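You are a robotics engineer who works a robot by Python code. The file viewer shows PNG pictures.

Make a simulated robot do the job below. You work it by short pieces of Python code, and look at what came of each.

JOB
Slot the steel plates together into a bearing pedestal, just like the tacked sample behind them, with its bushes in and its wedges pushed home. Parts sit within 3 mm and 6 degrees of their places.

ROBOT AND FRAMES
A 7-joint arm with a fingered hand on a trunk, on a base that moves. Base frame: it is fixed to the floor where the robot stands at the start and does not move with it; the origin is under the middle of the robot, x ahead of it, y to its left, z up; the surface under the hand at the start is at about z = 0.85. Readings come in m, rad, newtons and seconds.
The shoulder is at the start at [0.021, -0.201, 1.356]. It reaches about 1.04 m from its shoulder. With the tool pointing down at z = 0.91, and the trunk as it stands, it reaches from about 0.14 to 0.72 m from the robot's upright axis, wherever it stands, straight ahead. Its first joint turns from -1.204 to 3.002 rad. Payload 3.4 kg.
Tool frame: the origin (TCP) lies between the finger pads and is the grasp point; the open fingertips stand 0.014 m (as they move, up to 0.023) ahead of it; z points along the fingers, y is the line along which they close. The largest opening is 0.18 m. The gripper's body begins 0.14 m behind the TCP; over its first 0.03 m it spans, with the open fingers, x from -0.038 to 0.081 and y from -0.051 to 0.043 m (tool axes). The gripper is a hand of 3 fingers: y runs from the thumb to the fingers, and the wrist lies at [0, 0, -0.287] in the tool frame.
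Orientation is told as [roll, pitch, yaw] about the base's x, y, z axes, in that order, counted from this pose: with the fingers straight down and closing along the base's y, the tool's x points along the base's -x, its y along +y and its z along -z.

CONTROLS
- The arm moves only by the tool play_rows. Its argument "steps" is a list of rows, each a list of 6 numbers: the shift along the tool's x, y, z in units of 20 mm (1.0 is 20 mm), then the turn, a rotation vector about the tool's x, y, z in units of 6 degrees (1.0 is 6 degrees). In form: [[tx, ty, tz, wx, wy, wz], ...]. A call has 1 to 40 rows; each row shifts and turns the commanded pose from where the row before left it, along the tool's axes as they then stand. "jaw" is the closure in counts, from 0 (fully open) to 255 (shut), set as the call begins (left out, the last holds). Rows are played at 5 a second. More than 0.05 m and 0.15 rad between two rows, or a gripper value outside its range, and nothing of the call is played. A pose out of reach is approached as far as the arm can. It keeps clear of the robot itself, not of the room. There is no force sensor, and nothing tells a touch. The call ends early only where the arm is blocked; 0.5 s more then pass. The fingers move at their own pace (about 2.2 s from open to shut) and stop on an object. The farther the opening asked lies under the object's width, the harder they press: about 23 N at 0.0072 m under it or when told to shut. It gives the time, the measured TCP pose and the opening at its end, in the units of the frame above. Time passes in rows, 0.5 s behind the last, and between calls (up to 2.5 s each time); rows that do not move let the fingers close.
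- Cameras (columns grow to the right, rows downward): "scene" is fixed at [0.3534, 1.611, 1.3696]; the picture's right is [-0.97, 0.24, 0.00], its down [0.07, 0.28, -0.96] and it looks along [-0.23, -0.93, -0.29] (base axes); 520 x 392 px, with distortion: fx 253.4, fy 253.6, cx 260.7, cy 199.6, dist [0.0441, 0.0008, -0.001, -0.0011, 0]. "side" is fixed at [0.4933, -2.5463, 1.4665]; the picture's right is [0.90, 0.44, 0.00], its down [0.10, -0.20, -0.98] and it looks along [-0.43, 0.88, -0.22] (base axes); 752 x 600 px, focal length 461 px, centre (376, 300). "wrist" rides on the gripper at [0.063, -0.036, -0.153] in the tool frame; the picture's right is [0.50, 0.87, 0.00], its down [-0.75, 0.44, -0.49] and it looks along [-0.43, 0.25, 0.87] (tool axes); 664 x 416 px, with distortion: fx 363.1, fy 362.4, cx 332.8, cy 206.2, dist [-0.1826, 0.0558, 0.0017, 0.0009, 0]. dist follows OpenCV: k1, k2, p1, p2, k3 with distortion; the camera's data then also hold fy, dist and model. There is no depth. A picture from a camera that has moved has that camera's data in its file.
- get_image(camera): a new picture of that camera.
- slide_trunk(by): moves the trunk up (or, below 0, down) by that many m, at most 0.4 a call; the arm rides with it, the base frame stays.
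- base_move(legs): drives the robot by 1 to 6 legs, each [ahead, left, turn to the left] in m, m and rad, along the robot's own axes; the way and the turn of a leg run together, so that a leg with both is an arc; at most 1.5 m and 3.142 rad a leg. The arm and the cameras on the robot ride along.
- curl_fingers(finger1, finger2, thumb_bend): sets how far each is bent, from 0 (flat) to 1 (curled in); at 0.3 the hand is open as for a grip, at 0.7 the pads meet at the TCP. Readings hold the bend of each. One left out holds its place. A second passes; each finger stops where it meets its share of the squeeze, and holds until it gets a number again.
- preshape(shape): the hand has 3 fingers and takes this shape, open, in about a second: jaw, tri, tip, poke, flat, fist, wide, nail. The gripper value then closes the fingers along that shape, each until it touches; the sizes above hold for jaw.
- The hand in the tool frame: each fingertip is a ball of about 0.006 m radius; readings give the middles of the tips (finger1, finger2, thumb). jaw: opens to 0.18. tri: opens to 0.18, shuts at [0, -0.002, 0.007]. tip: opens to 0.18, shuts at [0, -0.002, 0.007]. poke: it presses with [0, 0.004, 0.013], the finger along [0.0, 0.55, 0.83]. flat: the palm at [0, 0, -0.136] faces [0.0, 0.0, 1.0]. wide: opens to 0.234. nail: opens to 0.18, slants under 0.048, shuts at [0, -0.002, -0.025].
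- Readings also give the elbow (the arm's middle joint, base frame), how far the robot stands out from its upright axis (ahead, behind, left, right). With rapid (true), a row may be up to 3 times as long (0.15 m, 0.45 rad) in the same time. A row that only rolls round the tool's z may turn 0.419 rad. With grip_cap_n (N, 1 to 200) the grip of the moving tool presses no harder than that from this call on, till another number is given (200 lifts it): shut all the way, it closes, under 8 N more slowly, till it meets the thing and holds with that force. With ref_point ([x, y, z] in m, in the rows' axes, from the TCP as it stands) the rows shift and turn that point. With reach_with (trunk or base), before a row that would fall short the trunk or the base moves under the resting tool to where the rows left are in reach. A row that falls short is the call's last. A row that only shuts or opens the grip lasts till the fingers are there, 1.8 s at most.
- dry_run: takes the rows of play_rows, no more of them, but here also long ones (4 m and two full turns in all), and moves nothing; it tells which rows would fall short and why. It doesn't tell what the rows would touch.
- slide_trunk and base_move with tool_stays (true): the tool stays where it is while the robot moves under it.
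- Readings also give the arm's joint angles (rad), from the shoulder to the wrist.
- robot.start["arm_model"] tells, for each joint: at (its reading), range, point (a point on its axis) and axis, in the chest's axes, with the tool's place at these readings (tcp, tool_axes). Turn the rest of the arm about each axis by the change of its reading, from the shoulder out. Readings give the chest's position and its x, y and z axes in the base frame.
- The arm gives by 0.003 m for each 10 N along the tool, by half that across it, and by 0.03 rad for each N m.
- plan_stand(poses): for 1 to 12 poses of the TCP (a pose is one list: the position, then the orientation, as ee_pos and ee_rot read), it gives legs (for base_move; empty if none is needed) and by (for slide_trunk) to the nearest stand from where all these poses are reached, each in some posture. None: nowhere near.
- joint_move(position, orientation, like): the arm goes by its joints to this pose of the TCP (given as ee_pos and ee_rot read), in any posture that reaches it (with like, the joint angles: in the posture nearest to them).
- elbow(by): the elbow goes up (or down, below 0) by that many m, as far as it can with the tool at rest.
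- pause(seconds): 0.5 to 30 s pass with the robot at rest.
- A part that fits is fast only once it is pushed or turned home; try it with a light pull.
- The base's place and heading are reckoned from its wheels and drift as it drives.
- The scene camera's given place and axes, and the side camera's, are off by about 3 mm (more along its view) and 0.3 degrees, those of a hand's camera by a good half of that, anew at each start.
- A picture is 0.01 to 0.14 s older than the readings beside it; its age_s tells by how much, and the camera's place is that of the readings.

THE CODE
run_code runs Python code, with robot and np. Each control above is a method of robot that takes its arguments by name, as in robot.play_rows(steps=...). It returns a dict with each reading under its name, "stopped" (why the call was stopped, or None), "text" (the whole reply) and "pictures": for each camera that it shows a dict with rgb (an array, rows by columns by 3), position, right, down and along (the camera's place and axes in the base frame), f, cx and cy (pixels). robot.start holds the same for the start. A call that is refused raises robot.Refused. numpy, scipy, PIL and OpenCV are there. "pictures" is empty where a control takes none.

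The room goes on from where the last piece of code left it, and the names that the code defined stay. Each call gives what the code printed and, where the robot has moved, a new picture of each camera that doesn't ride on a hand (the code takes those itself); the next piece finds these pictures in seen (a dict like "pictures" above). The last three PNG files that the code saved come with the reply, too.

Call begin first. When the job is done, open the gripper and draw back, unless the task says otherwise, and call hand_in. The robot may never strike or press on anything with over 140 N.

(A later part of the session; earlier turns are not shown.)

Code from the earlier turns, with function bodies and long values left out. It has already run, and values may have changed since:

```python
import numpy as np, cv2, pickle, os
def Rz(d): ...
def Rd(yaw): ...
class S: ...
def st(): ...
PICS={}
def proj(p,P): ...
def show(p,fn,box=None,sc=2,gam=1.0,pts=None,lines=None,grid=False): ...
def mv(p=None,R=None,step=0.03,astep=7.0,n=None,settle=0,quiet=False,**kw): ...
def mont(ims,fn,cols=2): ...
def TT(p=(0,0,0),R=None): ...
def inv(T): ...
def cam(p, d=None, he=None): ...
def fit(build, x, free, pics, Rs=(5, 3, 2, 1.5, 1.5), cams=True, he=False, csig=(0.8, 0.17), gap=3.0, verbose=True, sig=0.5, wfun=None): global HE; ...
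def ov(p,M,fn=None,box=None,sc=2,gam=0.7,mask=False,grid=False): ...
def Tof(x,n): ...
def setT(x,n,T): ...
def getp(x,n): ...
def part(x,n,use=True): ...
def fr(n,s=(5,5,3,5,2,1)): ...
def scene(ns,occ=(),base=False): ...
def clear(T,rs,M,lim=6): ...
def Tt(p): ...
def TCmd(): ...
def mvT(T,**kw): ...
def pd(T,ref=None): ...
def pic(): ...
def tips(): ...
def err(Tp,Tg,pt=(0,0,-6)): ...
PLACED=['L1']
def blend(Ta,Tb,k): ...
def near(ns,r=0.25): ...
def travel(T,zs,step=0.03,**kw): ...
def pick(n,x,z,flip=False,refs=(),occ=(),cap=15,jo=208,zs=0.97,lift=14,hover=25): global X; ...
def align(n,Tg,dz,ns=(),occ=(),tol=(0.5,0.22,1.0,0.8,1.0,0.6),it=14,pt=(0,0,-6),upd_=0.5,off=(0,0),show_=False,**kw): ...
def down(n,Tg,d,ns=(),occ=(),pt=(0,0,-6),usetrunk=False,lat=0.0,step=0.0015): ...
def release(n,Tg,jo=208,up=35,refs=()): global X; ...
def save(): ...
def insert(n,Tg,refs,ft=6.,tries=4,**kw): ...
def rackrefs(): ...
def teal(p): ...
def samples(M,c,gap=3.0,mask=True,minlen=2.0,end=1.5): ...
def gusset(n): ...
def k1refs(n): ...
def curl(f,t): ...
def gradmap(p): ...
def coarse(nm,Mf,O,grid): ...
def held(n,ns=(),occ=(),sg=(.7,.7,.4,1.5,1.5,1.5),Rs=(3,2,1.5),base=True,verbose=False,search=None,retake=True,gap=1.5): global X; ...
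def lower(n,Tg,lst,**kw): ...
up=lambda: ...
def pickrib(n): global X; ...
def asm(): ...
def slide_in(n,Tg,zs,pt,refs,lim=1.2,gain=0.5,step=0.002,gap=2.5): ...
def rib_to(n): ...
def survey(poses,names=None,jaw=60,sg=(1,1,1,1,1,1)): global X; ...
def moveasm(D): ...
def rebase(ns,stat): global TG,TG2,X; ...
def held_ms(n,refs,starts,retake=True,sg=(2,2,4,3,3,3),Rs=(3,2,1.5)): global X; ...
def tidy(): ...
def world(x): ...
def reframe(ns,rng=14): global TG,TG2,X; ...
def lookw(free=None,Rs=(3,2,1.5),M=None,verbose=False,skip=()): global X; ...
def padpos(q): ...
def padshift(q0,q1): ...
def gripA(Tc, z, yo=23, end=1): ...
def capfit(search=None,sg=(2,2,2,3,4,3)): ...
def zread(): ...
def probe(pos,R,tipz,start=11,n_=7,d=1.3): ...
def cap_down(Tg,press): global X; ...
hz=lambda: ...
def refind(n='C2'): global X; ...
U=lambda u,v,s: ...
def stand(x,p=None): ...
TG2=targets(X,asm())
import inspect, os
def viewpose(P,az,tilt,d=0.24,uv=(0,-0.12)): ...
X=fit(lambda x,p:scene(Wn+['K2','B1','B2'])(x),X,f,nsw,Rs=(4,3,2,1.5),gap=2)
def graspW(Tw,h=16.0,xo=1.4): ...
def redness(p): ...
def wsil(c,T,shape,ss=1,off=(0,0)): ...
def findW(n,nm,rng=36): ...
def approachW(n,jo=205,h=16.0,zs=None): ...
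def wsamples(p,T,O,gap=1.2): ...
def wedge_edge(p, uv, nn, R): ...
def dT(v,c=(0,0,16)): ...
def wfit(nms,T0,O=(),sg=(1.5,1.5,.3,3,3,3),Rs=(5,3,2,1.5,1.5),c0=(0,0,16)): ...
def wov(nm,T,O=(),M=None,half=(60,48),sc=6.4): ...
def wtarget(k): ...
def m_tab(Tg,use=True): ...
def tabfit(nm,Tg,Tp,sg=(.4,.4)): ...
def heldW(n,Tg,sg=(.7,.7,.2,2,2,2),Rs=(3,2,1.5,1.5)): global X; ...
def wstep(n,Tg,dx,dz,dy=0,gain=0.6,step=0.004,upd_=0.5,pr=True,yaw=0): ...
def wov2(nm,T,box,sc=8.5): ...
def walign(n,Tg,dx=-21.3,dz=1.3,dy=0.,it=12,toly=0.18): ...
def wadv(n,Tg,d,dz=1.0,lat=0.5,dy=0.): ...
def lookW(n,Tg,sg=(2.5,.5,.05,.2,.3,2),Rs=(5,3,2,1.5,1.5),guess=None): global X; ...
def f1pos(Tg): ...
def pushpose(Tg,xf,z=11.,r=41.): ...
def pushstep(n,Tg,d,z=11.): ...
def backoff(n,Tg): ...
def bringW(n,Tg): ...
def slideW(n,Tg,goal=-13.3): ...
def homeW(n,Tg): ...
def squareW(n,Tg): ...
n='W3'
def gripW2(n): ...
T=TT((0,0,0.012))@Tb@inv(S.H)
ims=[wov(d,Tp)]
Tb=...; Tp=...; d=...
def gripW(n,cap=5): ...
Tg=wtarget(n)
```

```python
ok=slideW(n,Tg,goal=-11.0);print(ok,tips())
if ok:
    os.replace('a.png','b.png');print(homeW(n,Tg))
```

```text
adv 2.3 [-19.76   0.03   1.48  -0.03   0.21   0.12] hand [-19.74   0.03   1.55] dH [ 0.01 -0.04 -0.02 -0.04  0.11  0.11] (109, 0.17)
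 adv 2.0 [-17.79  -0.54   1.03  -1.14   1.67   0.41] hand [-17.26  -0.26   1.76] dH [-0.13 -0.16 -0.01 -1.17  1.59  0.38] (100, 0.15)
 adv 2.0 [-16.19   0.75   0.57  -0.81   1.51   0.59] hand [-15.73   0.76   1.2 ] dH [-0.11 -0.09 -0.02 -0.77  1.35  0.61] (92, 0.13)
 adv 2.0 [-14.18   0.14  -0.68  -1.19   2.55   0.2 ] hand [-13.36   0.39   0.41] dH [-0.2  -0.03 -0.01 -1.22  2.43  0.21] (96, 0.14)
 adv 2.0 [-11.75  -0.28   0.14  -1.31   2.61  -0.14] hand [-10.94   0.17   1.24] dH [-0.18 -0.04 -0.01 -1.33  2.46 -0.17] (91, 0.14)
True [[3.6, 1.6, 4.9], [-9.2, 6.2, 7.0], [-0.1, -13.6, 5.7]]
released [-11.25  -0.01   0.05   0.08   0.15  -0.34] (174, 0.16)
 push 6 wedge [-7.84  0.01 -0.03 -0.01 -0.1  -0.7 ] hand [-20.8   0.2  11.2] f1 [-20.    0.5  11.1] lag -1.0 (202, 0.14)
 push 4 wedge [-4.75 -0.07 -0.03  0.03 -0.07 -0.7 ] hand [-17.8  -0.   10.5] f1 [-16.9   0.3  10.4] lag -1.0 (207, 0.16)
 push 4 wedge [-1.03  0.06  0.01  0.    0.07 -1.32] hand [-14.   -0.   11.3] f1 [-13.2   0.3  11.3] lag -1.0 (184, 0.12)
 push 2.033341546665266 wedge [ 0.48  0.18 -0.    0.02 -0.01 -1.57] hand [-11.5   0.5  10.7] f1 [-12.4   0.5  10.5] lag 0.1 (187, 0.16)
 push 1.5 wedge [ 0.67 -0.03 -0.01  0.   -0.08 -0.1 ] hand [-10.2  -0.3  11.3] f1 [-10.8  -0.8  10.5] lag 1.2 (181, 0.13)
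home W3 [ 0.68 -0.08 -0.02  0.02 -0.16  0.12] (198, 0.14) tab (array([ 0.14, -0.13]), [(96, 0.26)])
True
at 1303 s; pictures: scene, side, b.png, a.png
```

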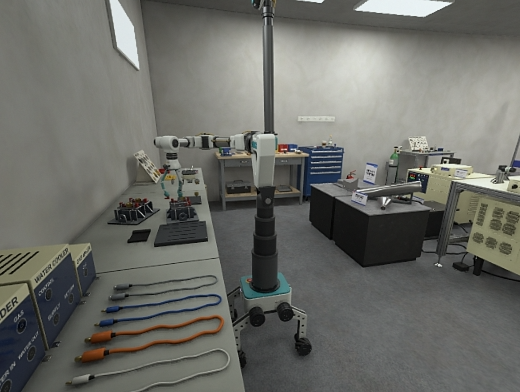

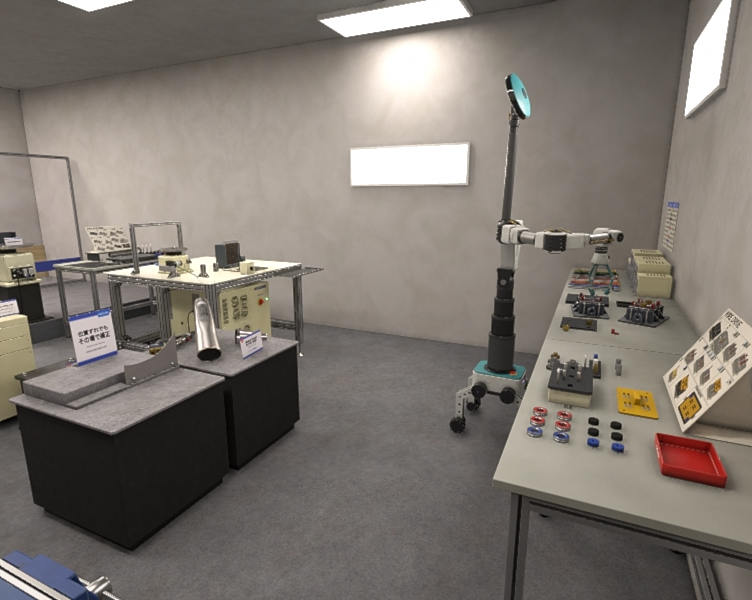

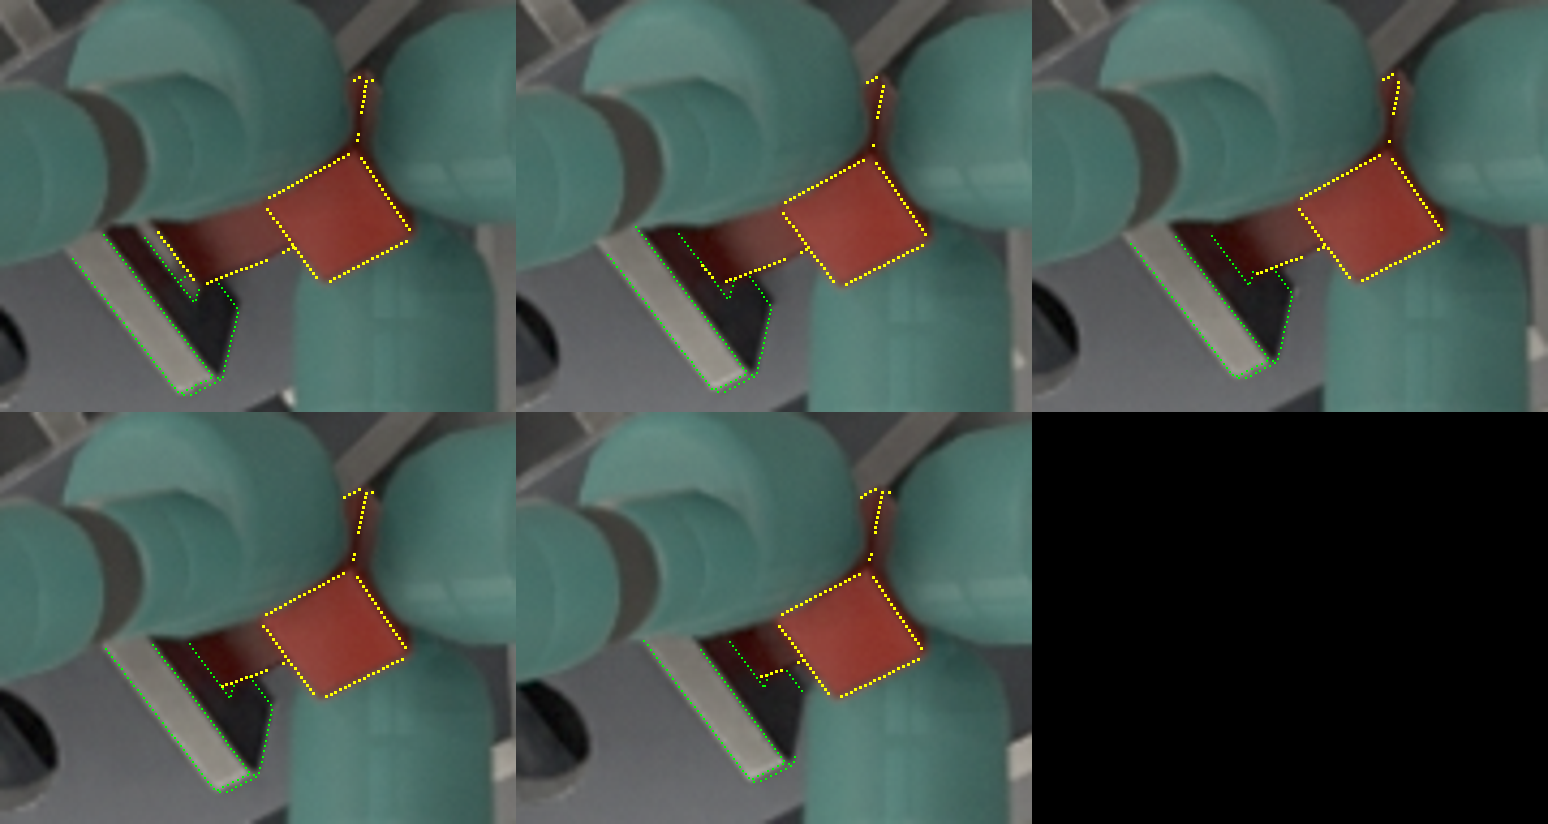

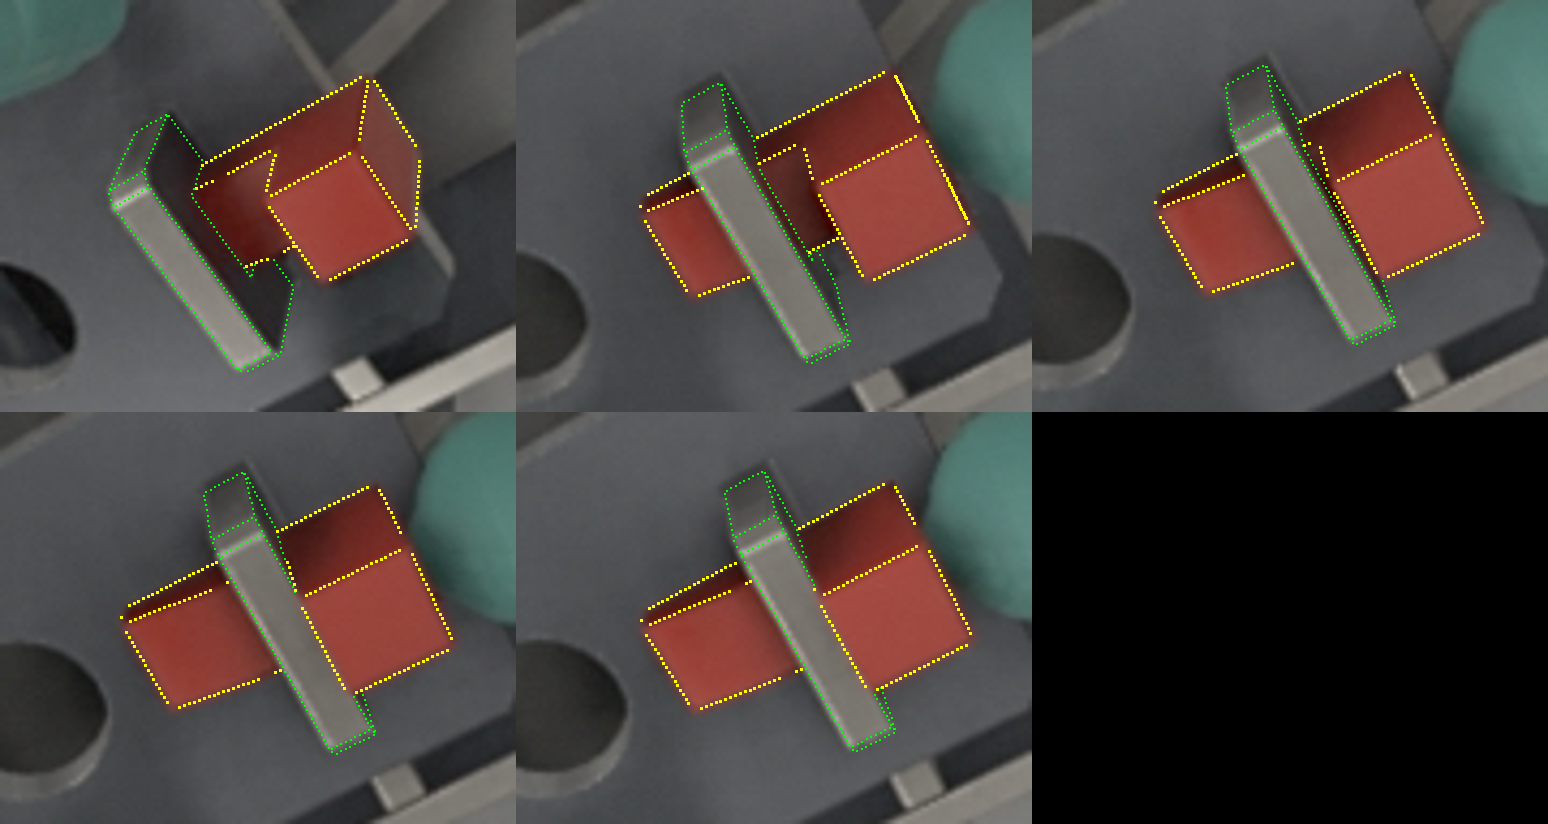

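```python
n='W4'
graspW.__defaults__=(16.0,-2.0)
approachW(n,zs=1.0)
ov(S.pic,world(X),'b.png',box=(200,60,470,270),sc=3,mask=True)
ok=gripW2(n);print(ok,pd(inv(S.H)));st()
```

```text
{}
findW W4 [0.3 1.6 1. ] 1032.0
W4x=596.03(0.25) W4y=-249.23(0.18) W4a=-11.30(0.86) [(433, 0.27)]
findW W4 [-0.1 -0.1  0. ] 1300.0
W4x=595.75(0.24) W4y=-248.89(0.18) W4a=-11.70(0.83) [(312, 0.22)]
0 [ 0.42  0.3   0.36 -0.13 -0.22 -0.07] [(292, 0.16)]
1 [ 0.15  0.25  0.4   0.02  0.51 -0.15] [(300, 0.19)]
[[20.9, 12.7, 7.2], [-22.1, 11.3, 7.2], [0.5, -24.2, 7.7]]
[[7.5, 4.5, 5.7], [-10.9, 6.8, 6.7], [0.2, -10.2, 6.8]]
gripped [ 0.47  2.17 -0.01 -0.21  0.55 -0.32] (109, 0.21)
lifted [ 0.11  0.01 -0.01 -0.4   1.17 -0.13] (109, 0.15) [[7.5, 4.5, 5.7], [-10.9, 6.8, 6.7], [0.2, -10.2, 6.8]]
steady? [ 0.   -0.02 -0.01  0.15  0.01 -0.04] (109, 0.13)
True [ -2.73  -2.26  22.38 -46.47 171.48   0.42]
t 1326.5 p [ 0.5943 -0.2504  0.8893] rpy [ 0.29 -0.23 18.74] w 0.0096 stop None q [1.408, 1.077, -1.518, 1.025, -1.588, 1.424, 1.187]
at 1327 s; pictures: scene, side, b.png, a.png
```

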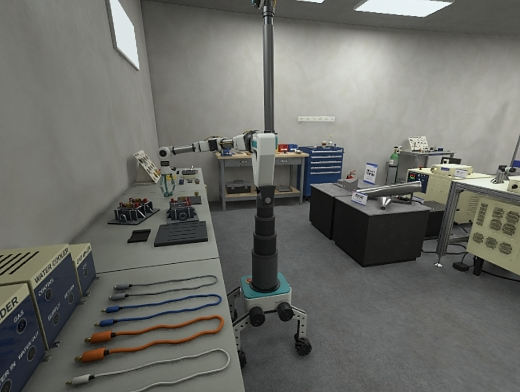

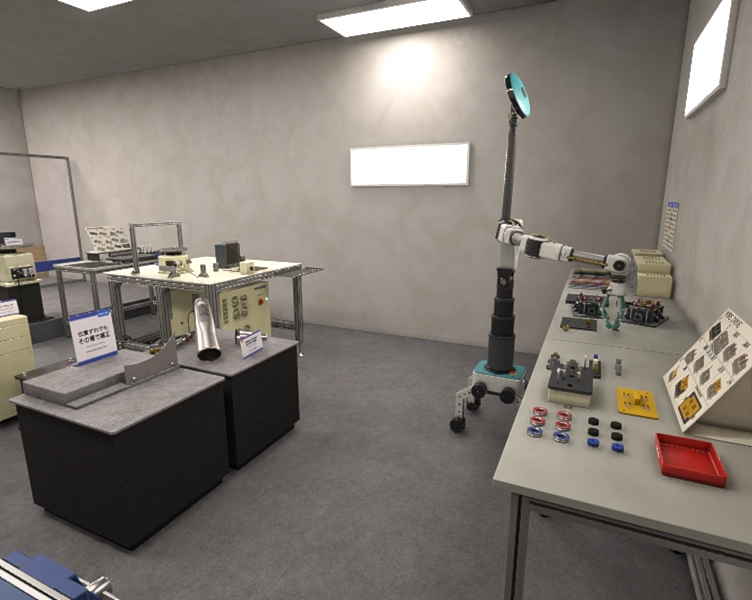

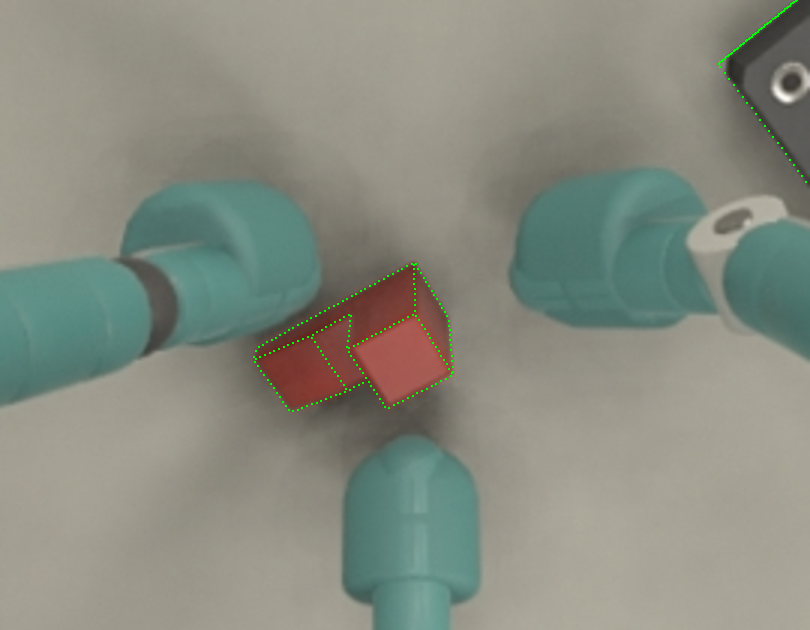

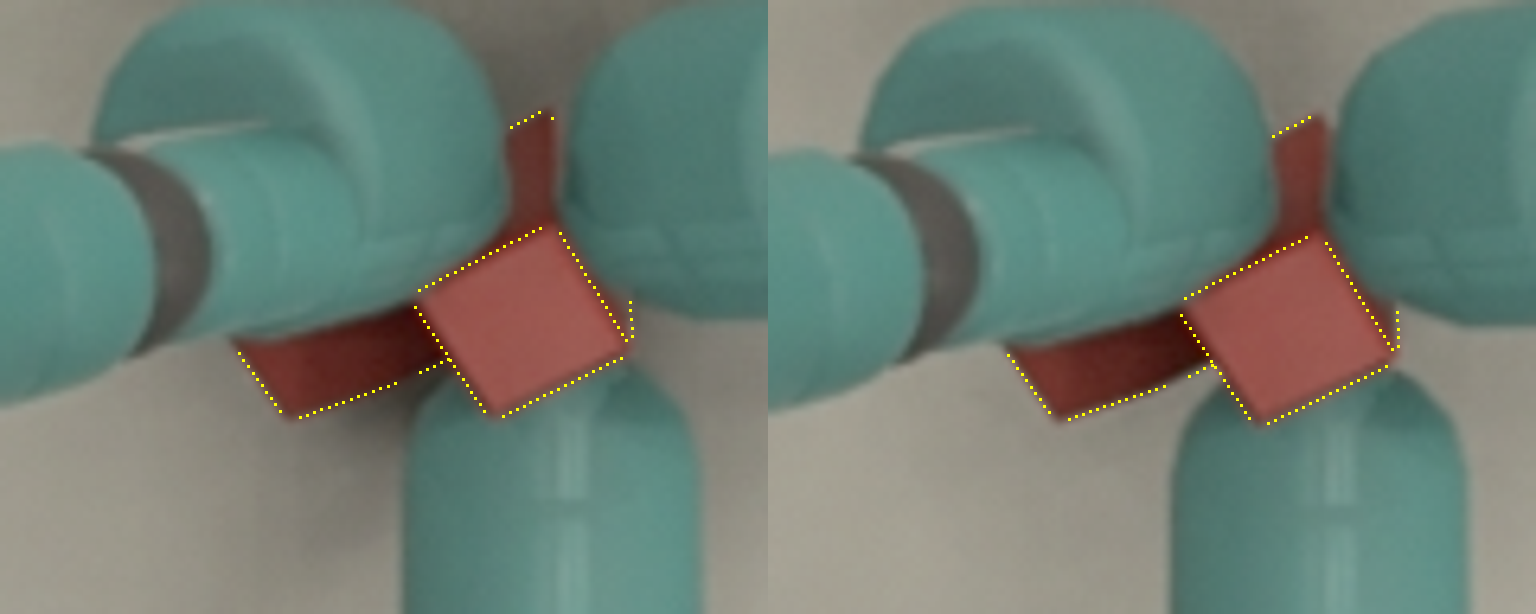

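```python
Tg=wtarget(n)
ok=bringW(n,Tg)
wov(S.pic,Tof(X,n),m_tab(Tg,False),M=m_tab(Tg)+part(X,n,False),half=(80,60),sc=6).save('b.png');st();print(pd(inv(S.H)),tips())
```

```text
tip [-25.19  -0.48  24.43   1.3   -0.16   0.13] tab [ 0.18 -0.02] dH [ 0.08 -0.07 -0.    0.86  0.34 -0.16] (107, 0.14)
 tip [-23.56   0.27   7.48  -0.88  -0.08  -0.81] tab [ 0.1  -0.15] dH [ 0.01 -0.14  0.   -0.68 -0.04 -0.46] (106, 0.17)
 tip [-22.58  -0.31   2.75  -0.05   0.34   0.91] tab [ 0.08 -0.12] dH [ 0.06 -0.04  0.   -0.14  0.12  0.98] (103, 0.21)
 aligned 6 [-22.19  -0.25   1.52  -0.29   0.57   0.08] tab [ 0.1  -0.16] dH [ 0.04 -0.01 -0.    0.04  0.18  0.13]
t 1347.0 p [0.544  0.1881 0.948 ] rpy [  -0.97   -2.92 -143.47] w 0.0096 stop None q [1.522, 0.552, -1.543, 1.496, -1.606, 1.6, -1.267]
[ -3.31  -2.09  22.31 -44.29 170.73   0.3 ] [[7.5, 4.5, 5.7], [-10.9, 6.8, 6.7], [0.2, -10.2, 6.8]]
at 1347 s; pictures: scene, side, b.png
```

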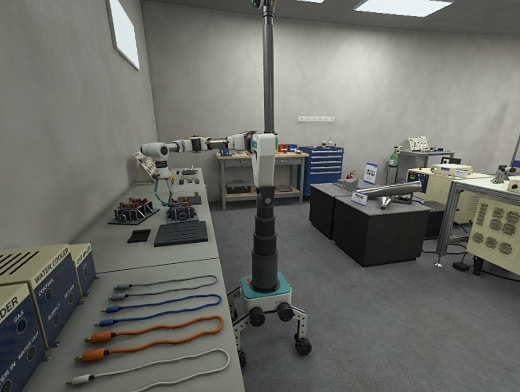

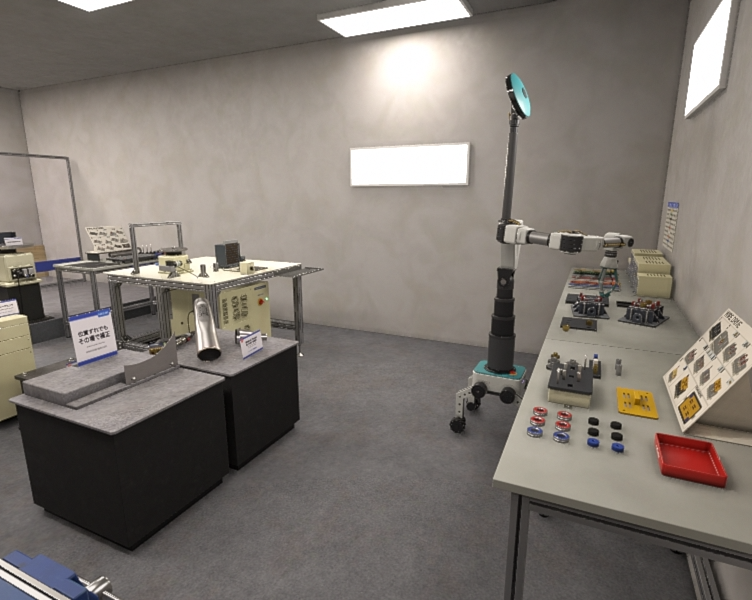

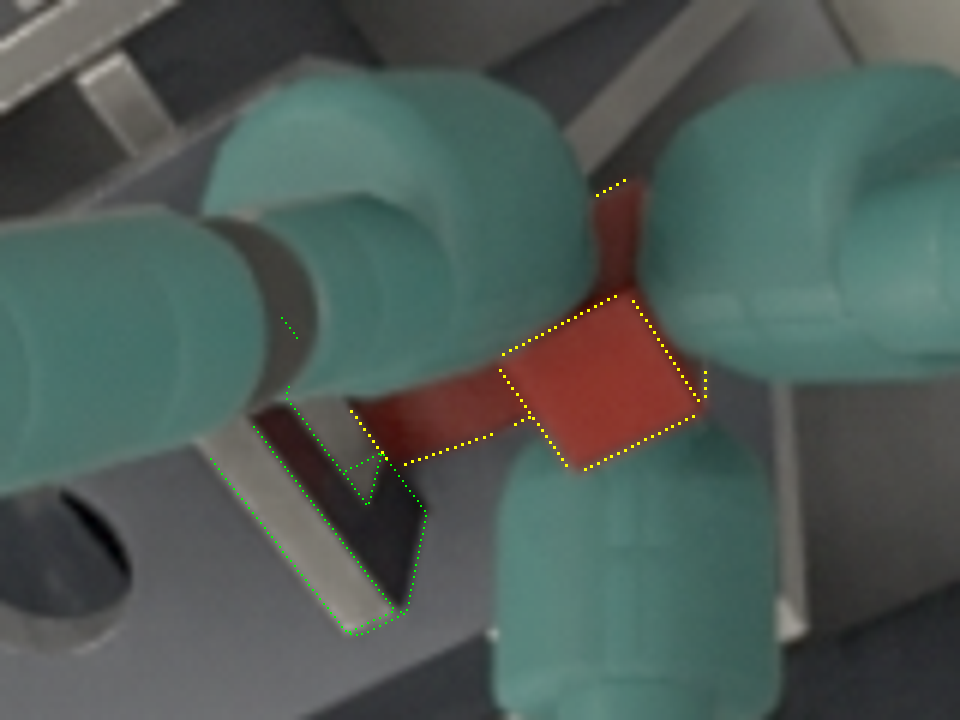

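```python
ok=slideW(n,Tg,goal=-12.5);print(ok,tips())
if ok:
    os.replace('a.png','b.png');print(homeW(n,Tg))
```

```text
adv 2.3 [-20.23  -0.22   1.22  -0.31   0.63   0.03] hand [-20.22  -0.25   1.31] dH [ 0.03  0.01 -0.03 -0.    0.14  0.05] (103, 0.17)
 adv 2.0 [-18.59   0.66   1.22  -0.26   1.09   0.  ] hand [-18.42   0.61   1.52] dH [-0.02  0.02 -0.03  0.04  0.62  0.05] (98, 0.21)
 adv 2.0 [-16.5    0.41   0.42  -0.26   0.96  -0.06] hand [-16.34   0.4    0.71] dH [-0.02 -0.01 -0.03  0.08  0.58 -0.01] (94, 0.19)
 adv 2.0 [-15.15  -0.6    0.52   0.13   1.6   -0.2 ] hand [-14.78  -0.65   1.06] dH [-0.09  0.03 -0.03  0.42  1.13 -0.18] (93, 0.17)
 adv 2.0 [-12.65   0.    -0.13   0.31   2.21  -0.06] hand [-12.04  -0.17   0.66] dH [-0.18  0.04 -0.03  0.61  1.71 -0.05] (89, 0.15)
True [[7.5, 4.5, 5.7], [-10.9, 6.8, 6.7], [0.2, -10.2, 6.8]]
released [-11.79   0.29   0.04   0.08   0.1   -1.12] (178, 0.17)
 push 6 wedge [-8.96  0.26 -0.01  0.   -0.02 -0.85] hand [-21.8   0.2   9.9] f1 [-21.9   0.3   7.6] lag -0.8 (201, 0.14)
 push 4 wedge [-4.99  0.23 -0.03  0.04 -0.1  -1.39] hand [-17.8   0.4  10.4] f1 [-17.9   0.6   8.1] lag -0.8 (205, 0.13)
 push 4 wedge [-1.26  0.49  0.02  0.03  0.12 -2.11] hand [-14.    0.9  11.2] f1 [-14.1   1.1   8.9] lag -0.7 (206, 0.14)
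 push 1.991416040868085 wedge [ 0.42  0.04 -0.01  0.02 -0.04 -1.21] hand [-12.4   0.1  11.1] f1 [-12.5   0.2   8.8] lag -0.8 (205, 0.12)
 push 1.5 wedge [ 0.62 -0.35 -0.01  0.07 -0.06  0.03] hand [-10.9  -0.9  10.9] f1 [-11.   -0.7   8.6] lag 0.5 (200, 0.09)
home W4 [ 0.59 -0.2  -0.01  0.02 -0.09  0.08] (201, 0.11) tab (array([ 0.08, -0.24]), [(96, 0.21)])
True
at 1366 s; pictures: scene, side, b.png, a.png
```

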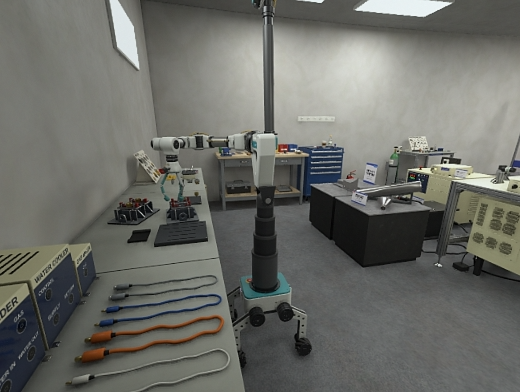

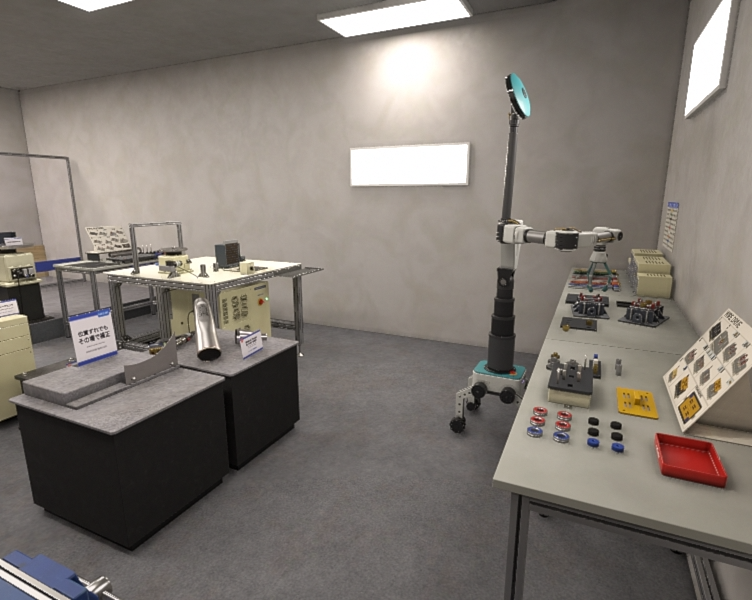

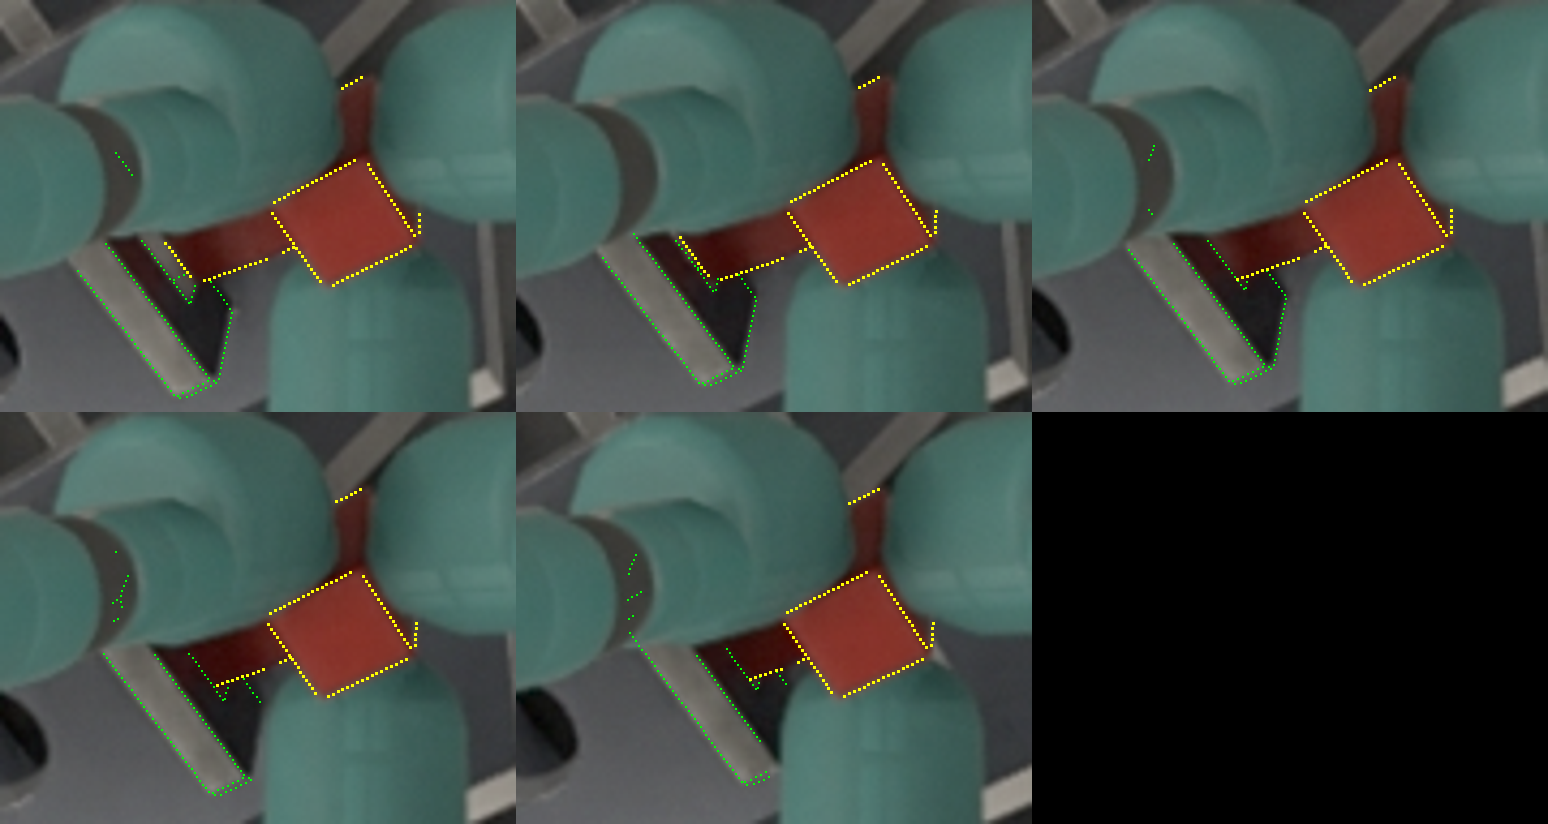

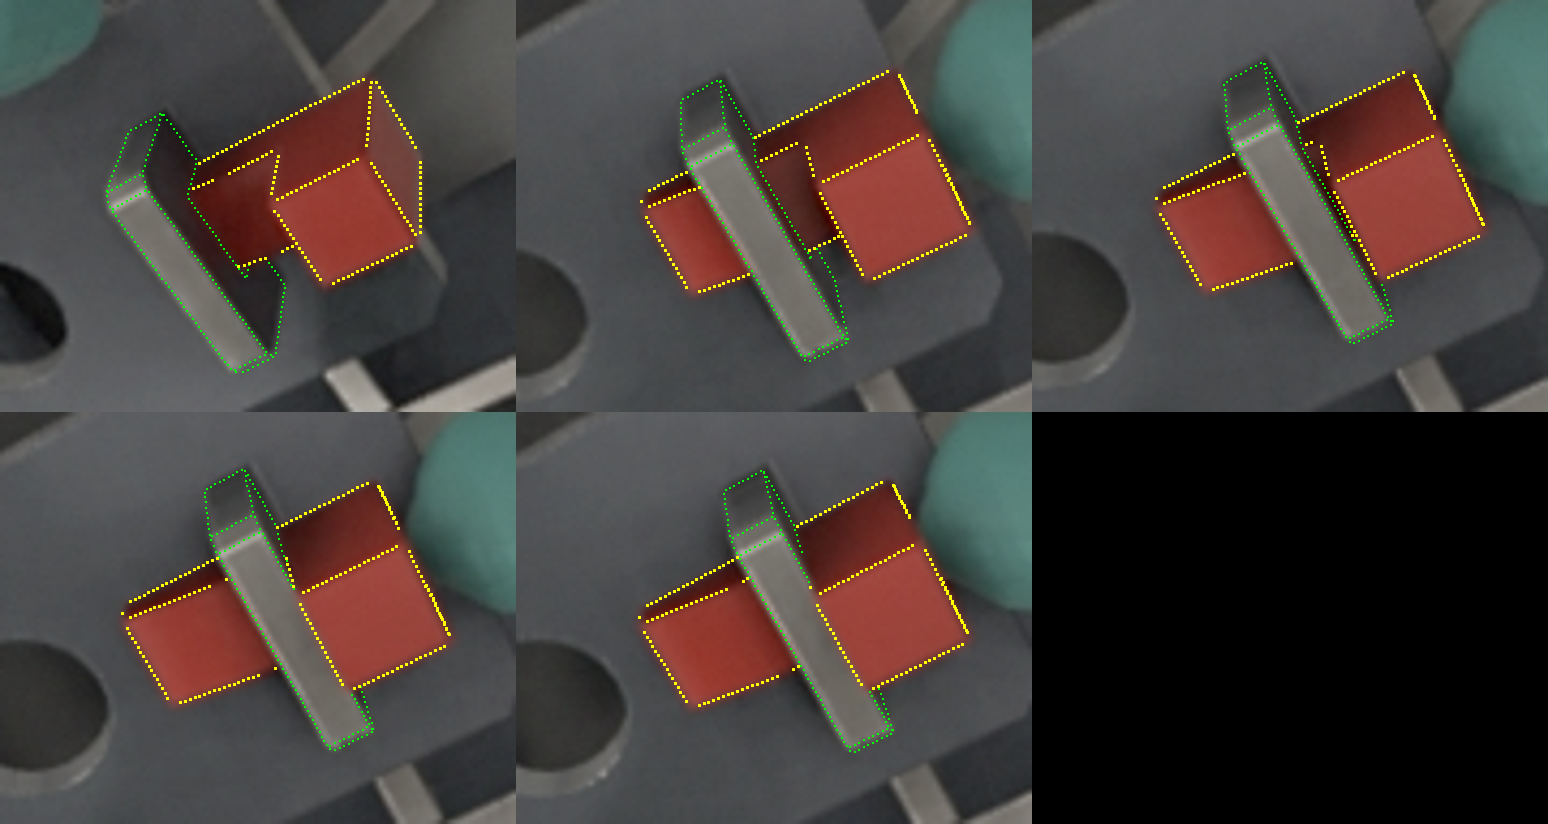

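```python
print({k:round(X[k],2) for k in ['br','bh','bi','bs','bl','chr']},getp(X,'B1').round(1),getp(X,'B2').round(1))
mv([S.cp[0],S.cp[1],1.02],jaw=60,quiet=True)
nsb=[];Bn=['B1','B2']
for az,tilt,Pq,d_ in [(100,0,[0.47,-0.20,0.865],0.26),(90,40,[0.404,-0.30,0.86],0.24),(40,25,[0.43,-0.27,0.86],0.26),(150,20,[0.43,-0.26,0.86],0.26)]:
    pp,R=viewpose(Pq,az,tilt,d_)
    print(az,pp,clear(TT(pp,R),72,world(X),25))
    try: travel(TT(pp,R),1.02 if not nsb else 0.99)
    except AssertionError: continue
    mv(settle=4,quiet=True);st()
    nsb.append(lookw(skip=Bn))
f={}
for m in Bn: f.update(fr(m,(2,2,1,0,0,0)))
X=fit(lambda x,p:scene(Bn+['K2'])(x),X,f,nsb,Rs=(5,3,2,1.5),gap=2)
mont([ov(q,world(X),sc=1.2) for q in nsb],'a.png')
def crop(q,P,h=45,sc=8,M=None):
    u=proj(cam(PICS[q]),np.array(P)).astype(int);b=(u[0]-h,u[1]-h,u[0]+h,u[1]+h)
    return show(q,None,b,sc,0.6) if M is None else ov(q,M,None,b,sc,gam=0.6)
P=Tof(X,'B2')[:3,3]+[0,0,0.006]
mont([crop(nsb[1],P),crop(nsb[1],P,M=world(X))],'b.png')
```

```text
{'br': 15.0, 'bh': 20.0, 'bi': 6.2, 'bs': 10.0, 'bl': 5.0, 'chr': 10.3} [ 493.9 -175.3  860.4   -0.     0.     0. ] [ 399.8 -301.   855.5   -0.     0.     0. ]
100 [ 0.4732 -0.2287  0.9542] {}
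t 1374.5 p [ 0.4753 -0.2305  0.954 ] rpy [-0.17 -0.17 70.13] w 0.1382 stop None q [1.491, 1.405, -1.499, 1.557, -1.592, 1.532, 0.496]
90 [ 0.4022 -0.3616  0.9006] {'f1:table': 12.5, 'th:table': 12.5}
t 1380.9 p [ 0.4006 -0.3628  0.8999] rpy [ 22.69 -33.86  53.06] w 0.1382 stop None q [1.08, 1.306, -1.522, 0.524, -0.789, 1.77, -0.354]
40 [ 0.38   -0.3096  0.9287] {}
t 1388.3 p [ 0.3789 -0.3084  0.929 ] rpy [ 12.61 -21.77   7.68] w 0.1382 stop None q [1.211, 1.883, -1.585, 1.63, -1.047, 0.965, 0.913]
150 [ 0.4789 -0.2904  0.934 ] {}
t 1395.7 p [ 0.4794 -0.2898  0.9346] rpy [ 10.89 -17.36 117.97] w 0.1382 stop None q [1.431, 1.162, -1.473, 0.918, -1.503, 1.826, -0.759]
B1x=493.77(0.15) B1y=-174.60(0.25) B1z=858.88(0.20) B2x=400.00(0.15) B2y=-301.23(0.16) B2z=854.69(0.17) [(458, 0.14), (280, 0.11), (365, 0.09), (353, 0.09)]
at 1396 s; pictures: scene, side, a.png, b.png
```

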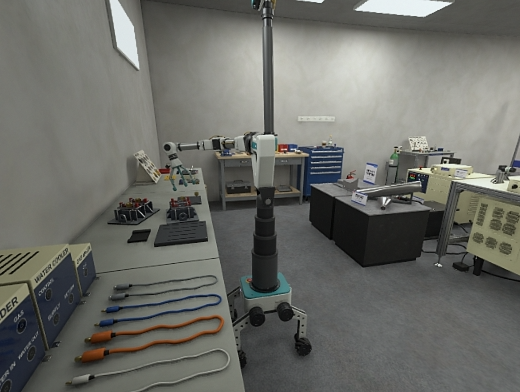

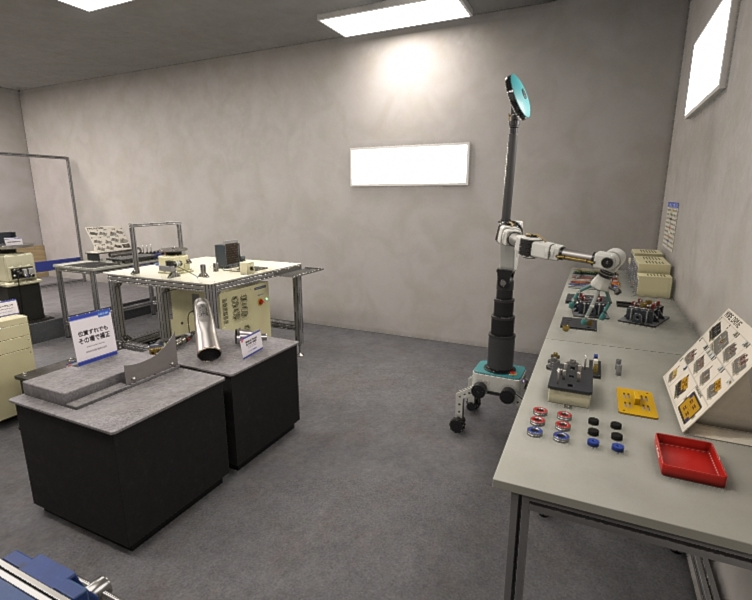

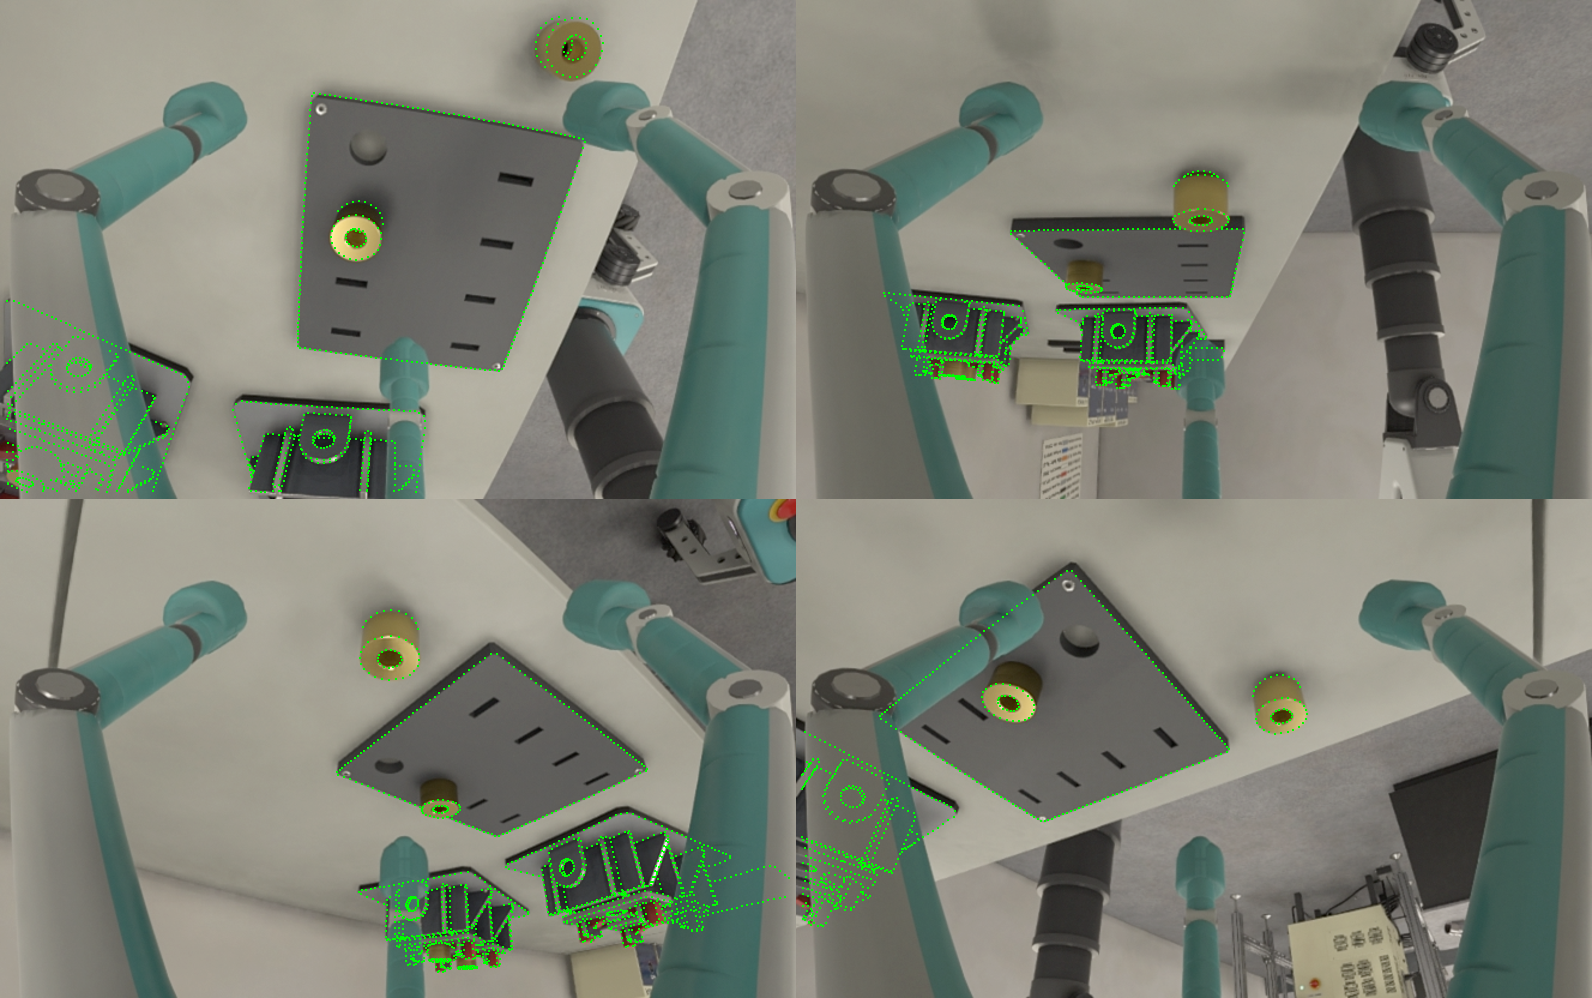

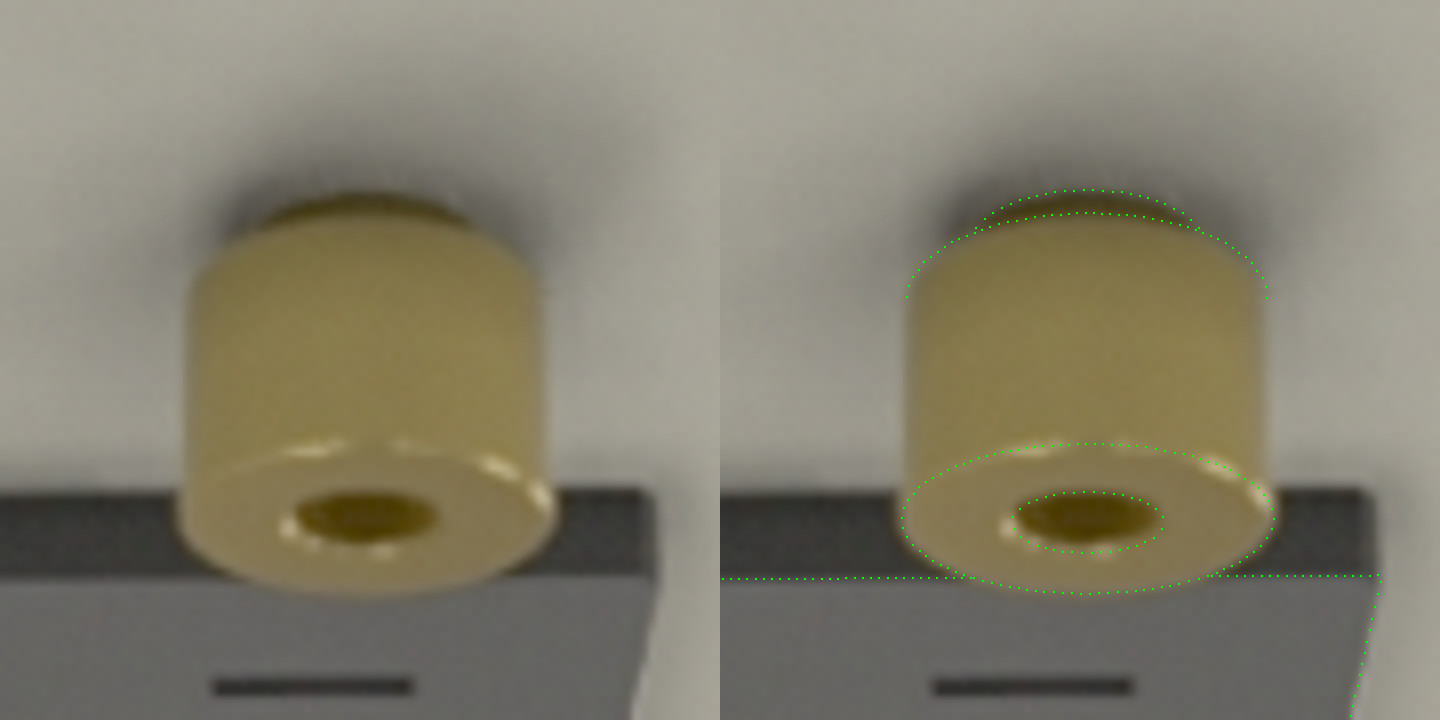

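```python
print(X['K2z'],S.zt)
X['B1z']=X['K2z'];X['B2z']=S.zt*1000+5
YB=TG2['B1'];yawB=np.degrees(np.arctan2(asm()[1,0],asm()[0,0]))+60
def graspB(Tb,h=14.0): return TT(Tb[:3,3]+[0,0,(h+7)/1000],Rd(yawB))
for k in ['B1','B2']:
    for r_ in (20.5,24,27): print(k,r_,clear(graspB(TG2[k]),r_,scene(PLACED)(X),4))
def approachB(n,jo=178):
    travel(TT((0,0,0.035))@graspB(Tof(X,n)),1.0,jaw=jo);mv(settle=3,quiet=True)
    lookw(free=fr(n,(2,2,0,0,0,0)),verbose=True,Rs=(5,3,2,1.5));assert S.C[0,0]**.5<0.4
    ov(S.pic,world(X),'b.png',box=(180,40,490,290),sc=3,mask=True)
    for i in range(6):
        T=graspB(Tof(X,n))
        mvT(T if i==0 else blend(TCmd(),T,0.7),step=0.005,settle=3,quiet=True)
        lookw(free=fr(n,(.5,.5,0,0,0,0)));e=err(graspB(Tof(X,n)),TCmd(),(0,0,6.8));print(i,e,S.stats)
        if (np.abs(e[:3])<[.5,.5,1.0]).all():break
    ov(S.pic,world(X),'a.png',box=(200,60,470,270),sc=4,mask=True)
n='B1'
approachB(n);st()
```

```text
859.2008596664707 0.8503465604845879
B1 20.5 {'f1:S1': -0.6, 'f1:W1': 1.0, 'th:S2': -0.5, 'th:W3': 1.0}
B1 24 {'f1:S1': -1.7, 'f1:W1': 1.3, 'th:S2': -1.6, 'th:W3': 1.3}
B1 27 {'f1:S1': -2.5, 'f1:W1': 2.2, 'th:S2': -2.5, 'th:W3': 2.2}
B2 20.5 {'f1:S1': -0.6, 'f1:W2': 1.5, 'th:S2': -0.6, 'th:W4': 1.1}
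B2 24 {'f1:S1': -1.7, 'f1:W2': 1.7, 'th:S2': -1.6, 'th:W4': 1.4}
B2 27 {'f1:S1': -2.5, 'f1:W2': 2.4, 'th:S2': -2.5, 'th:W4': 2.2}
B1x=494.06(0.15) B1y=-175.62(0.15) [(595, 0.28)]
0 [-0.35 -0.5  -0.31 -0.02 -0.07 -0.14] [(392, 0.16)]
1 [-0.31 -0.27 -0.13 -0.06 -0.07 -0.13] [(395, 0.16)]
t 1405.0 p [ 0.4936 -0.1746  0.8801] rpy [ 0.06  0.29 67.38] w 0.0543 stop None q [1.374, 1.292, -1.531, 1.569, -1.642, 1.4, 0.675]
at 1405 s; pictures: scene, side, b.png, a.png
```

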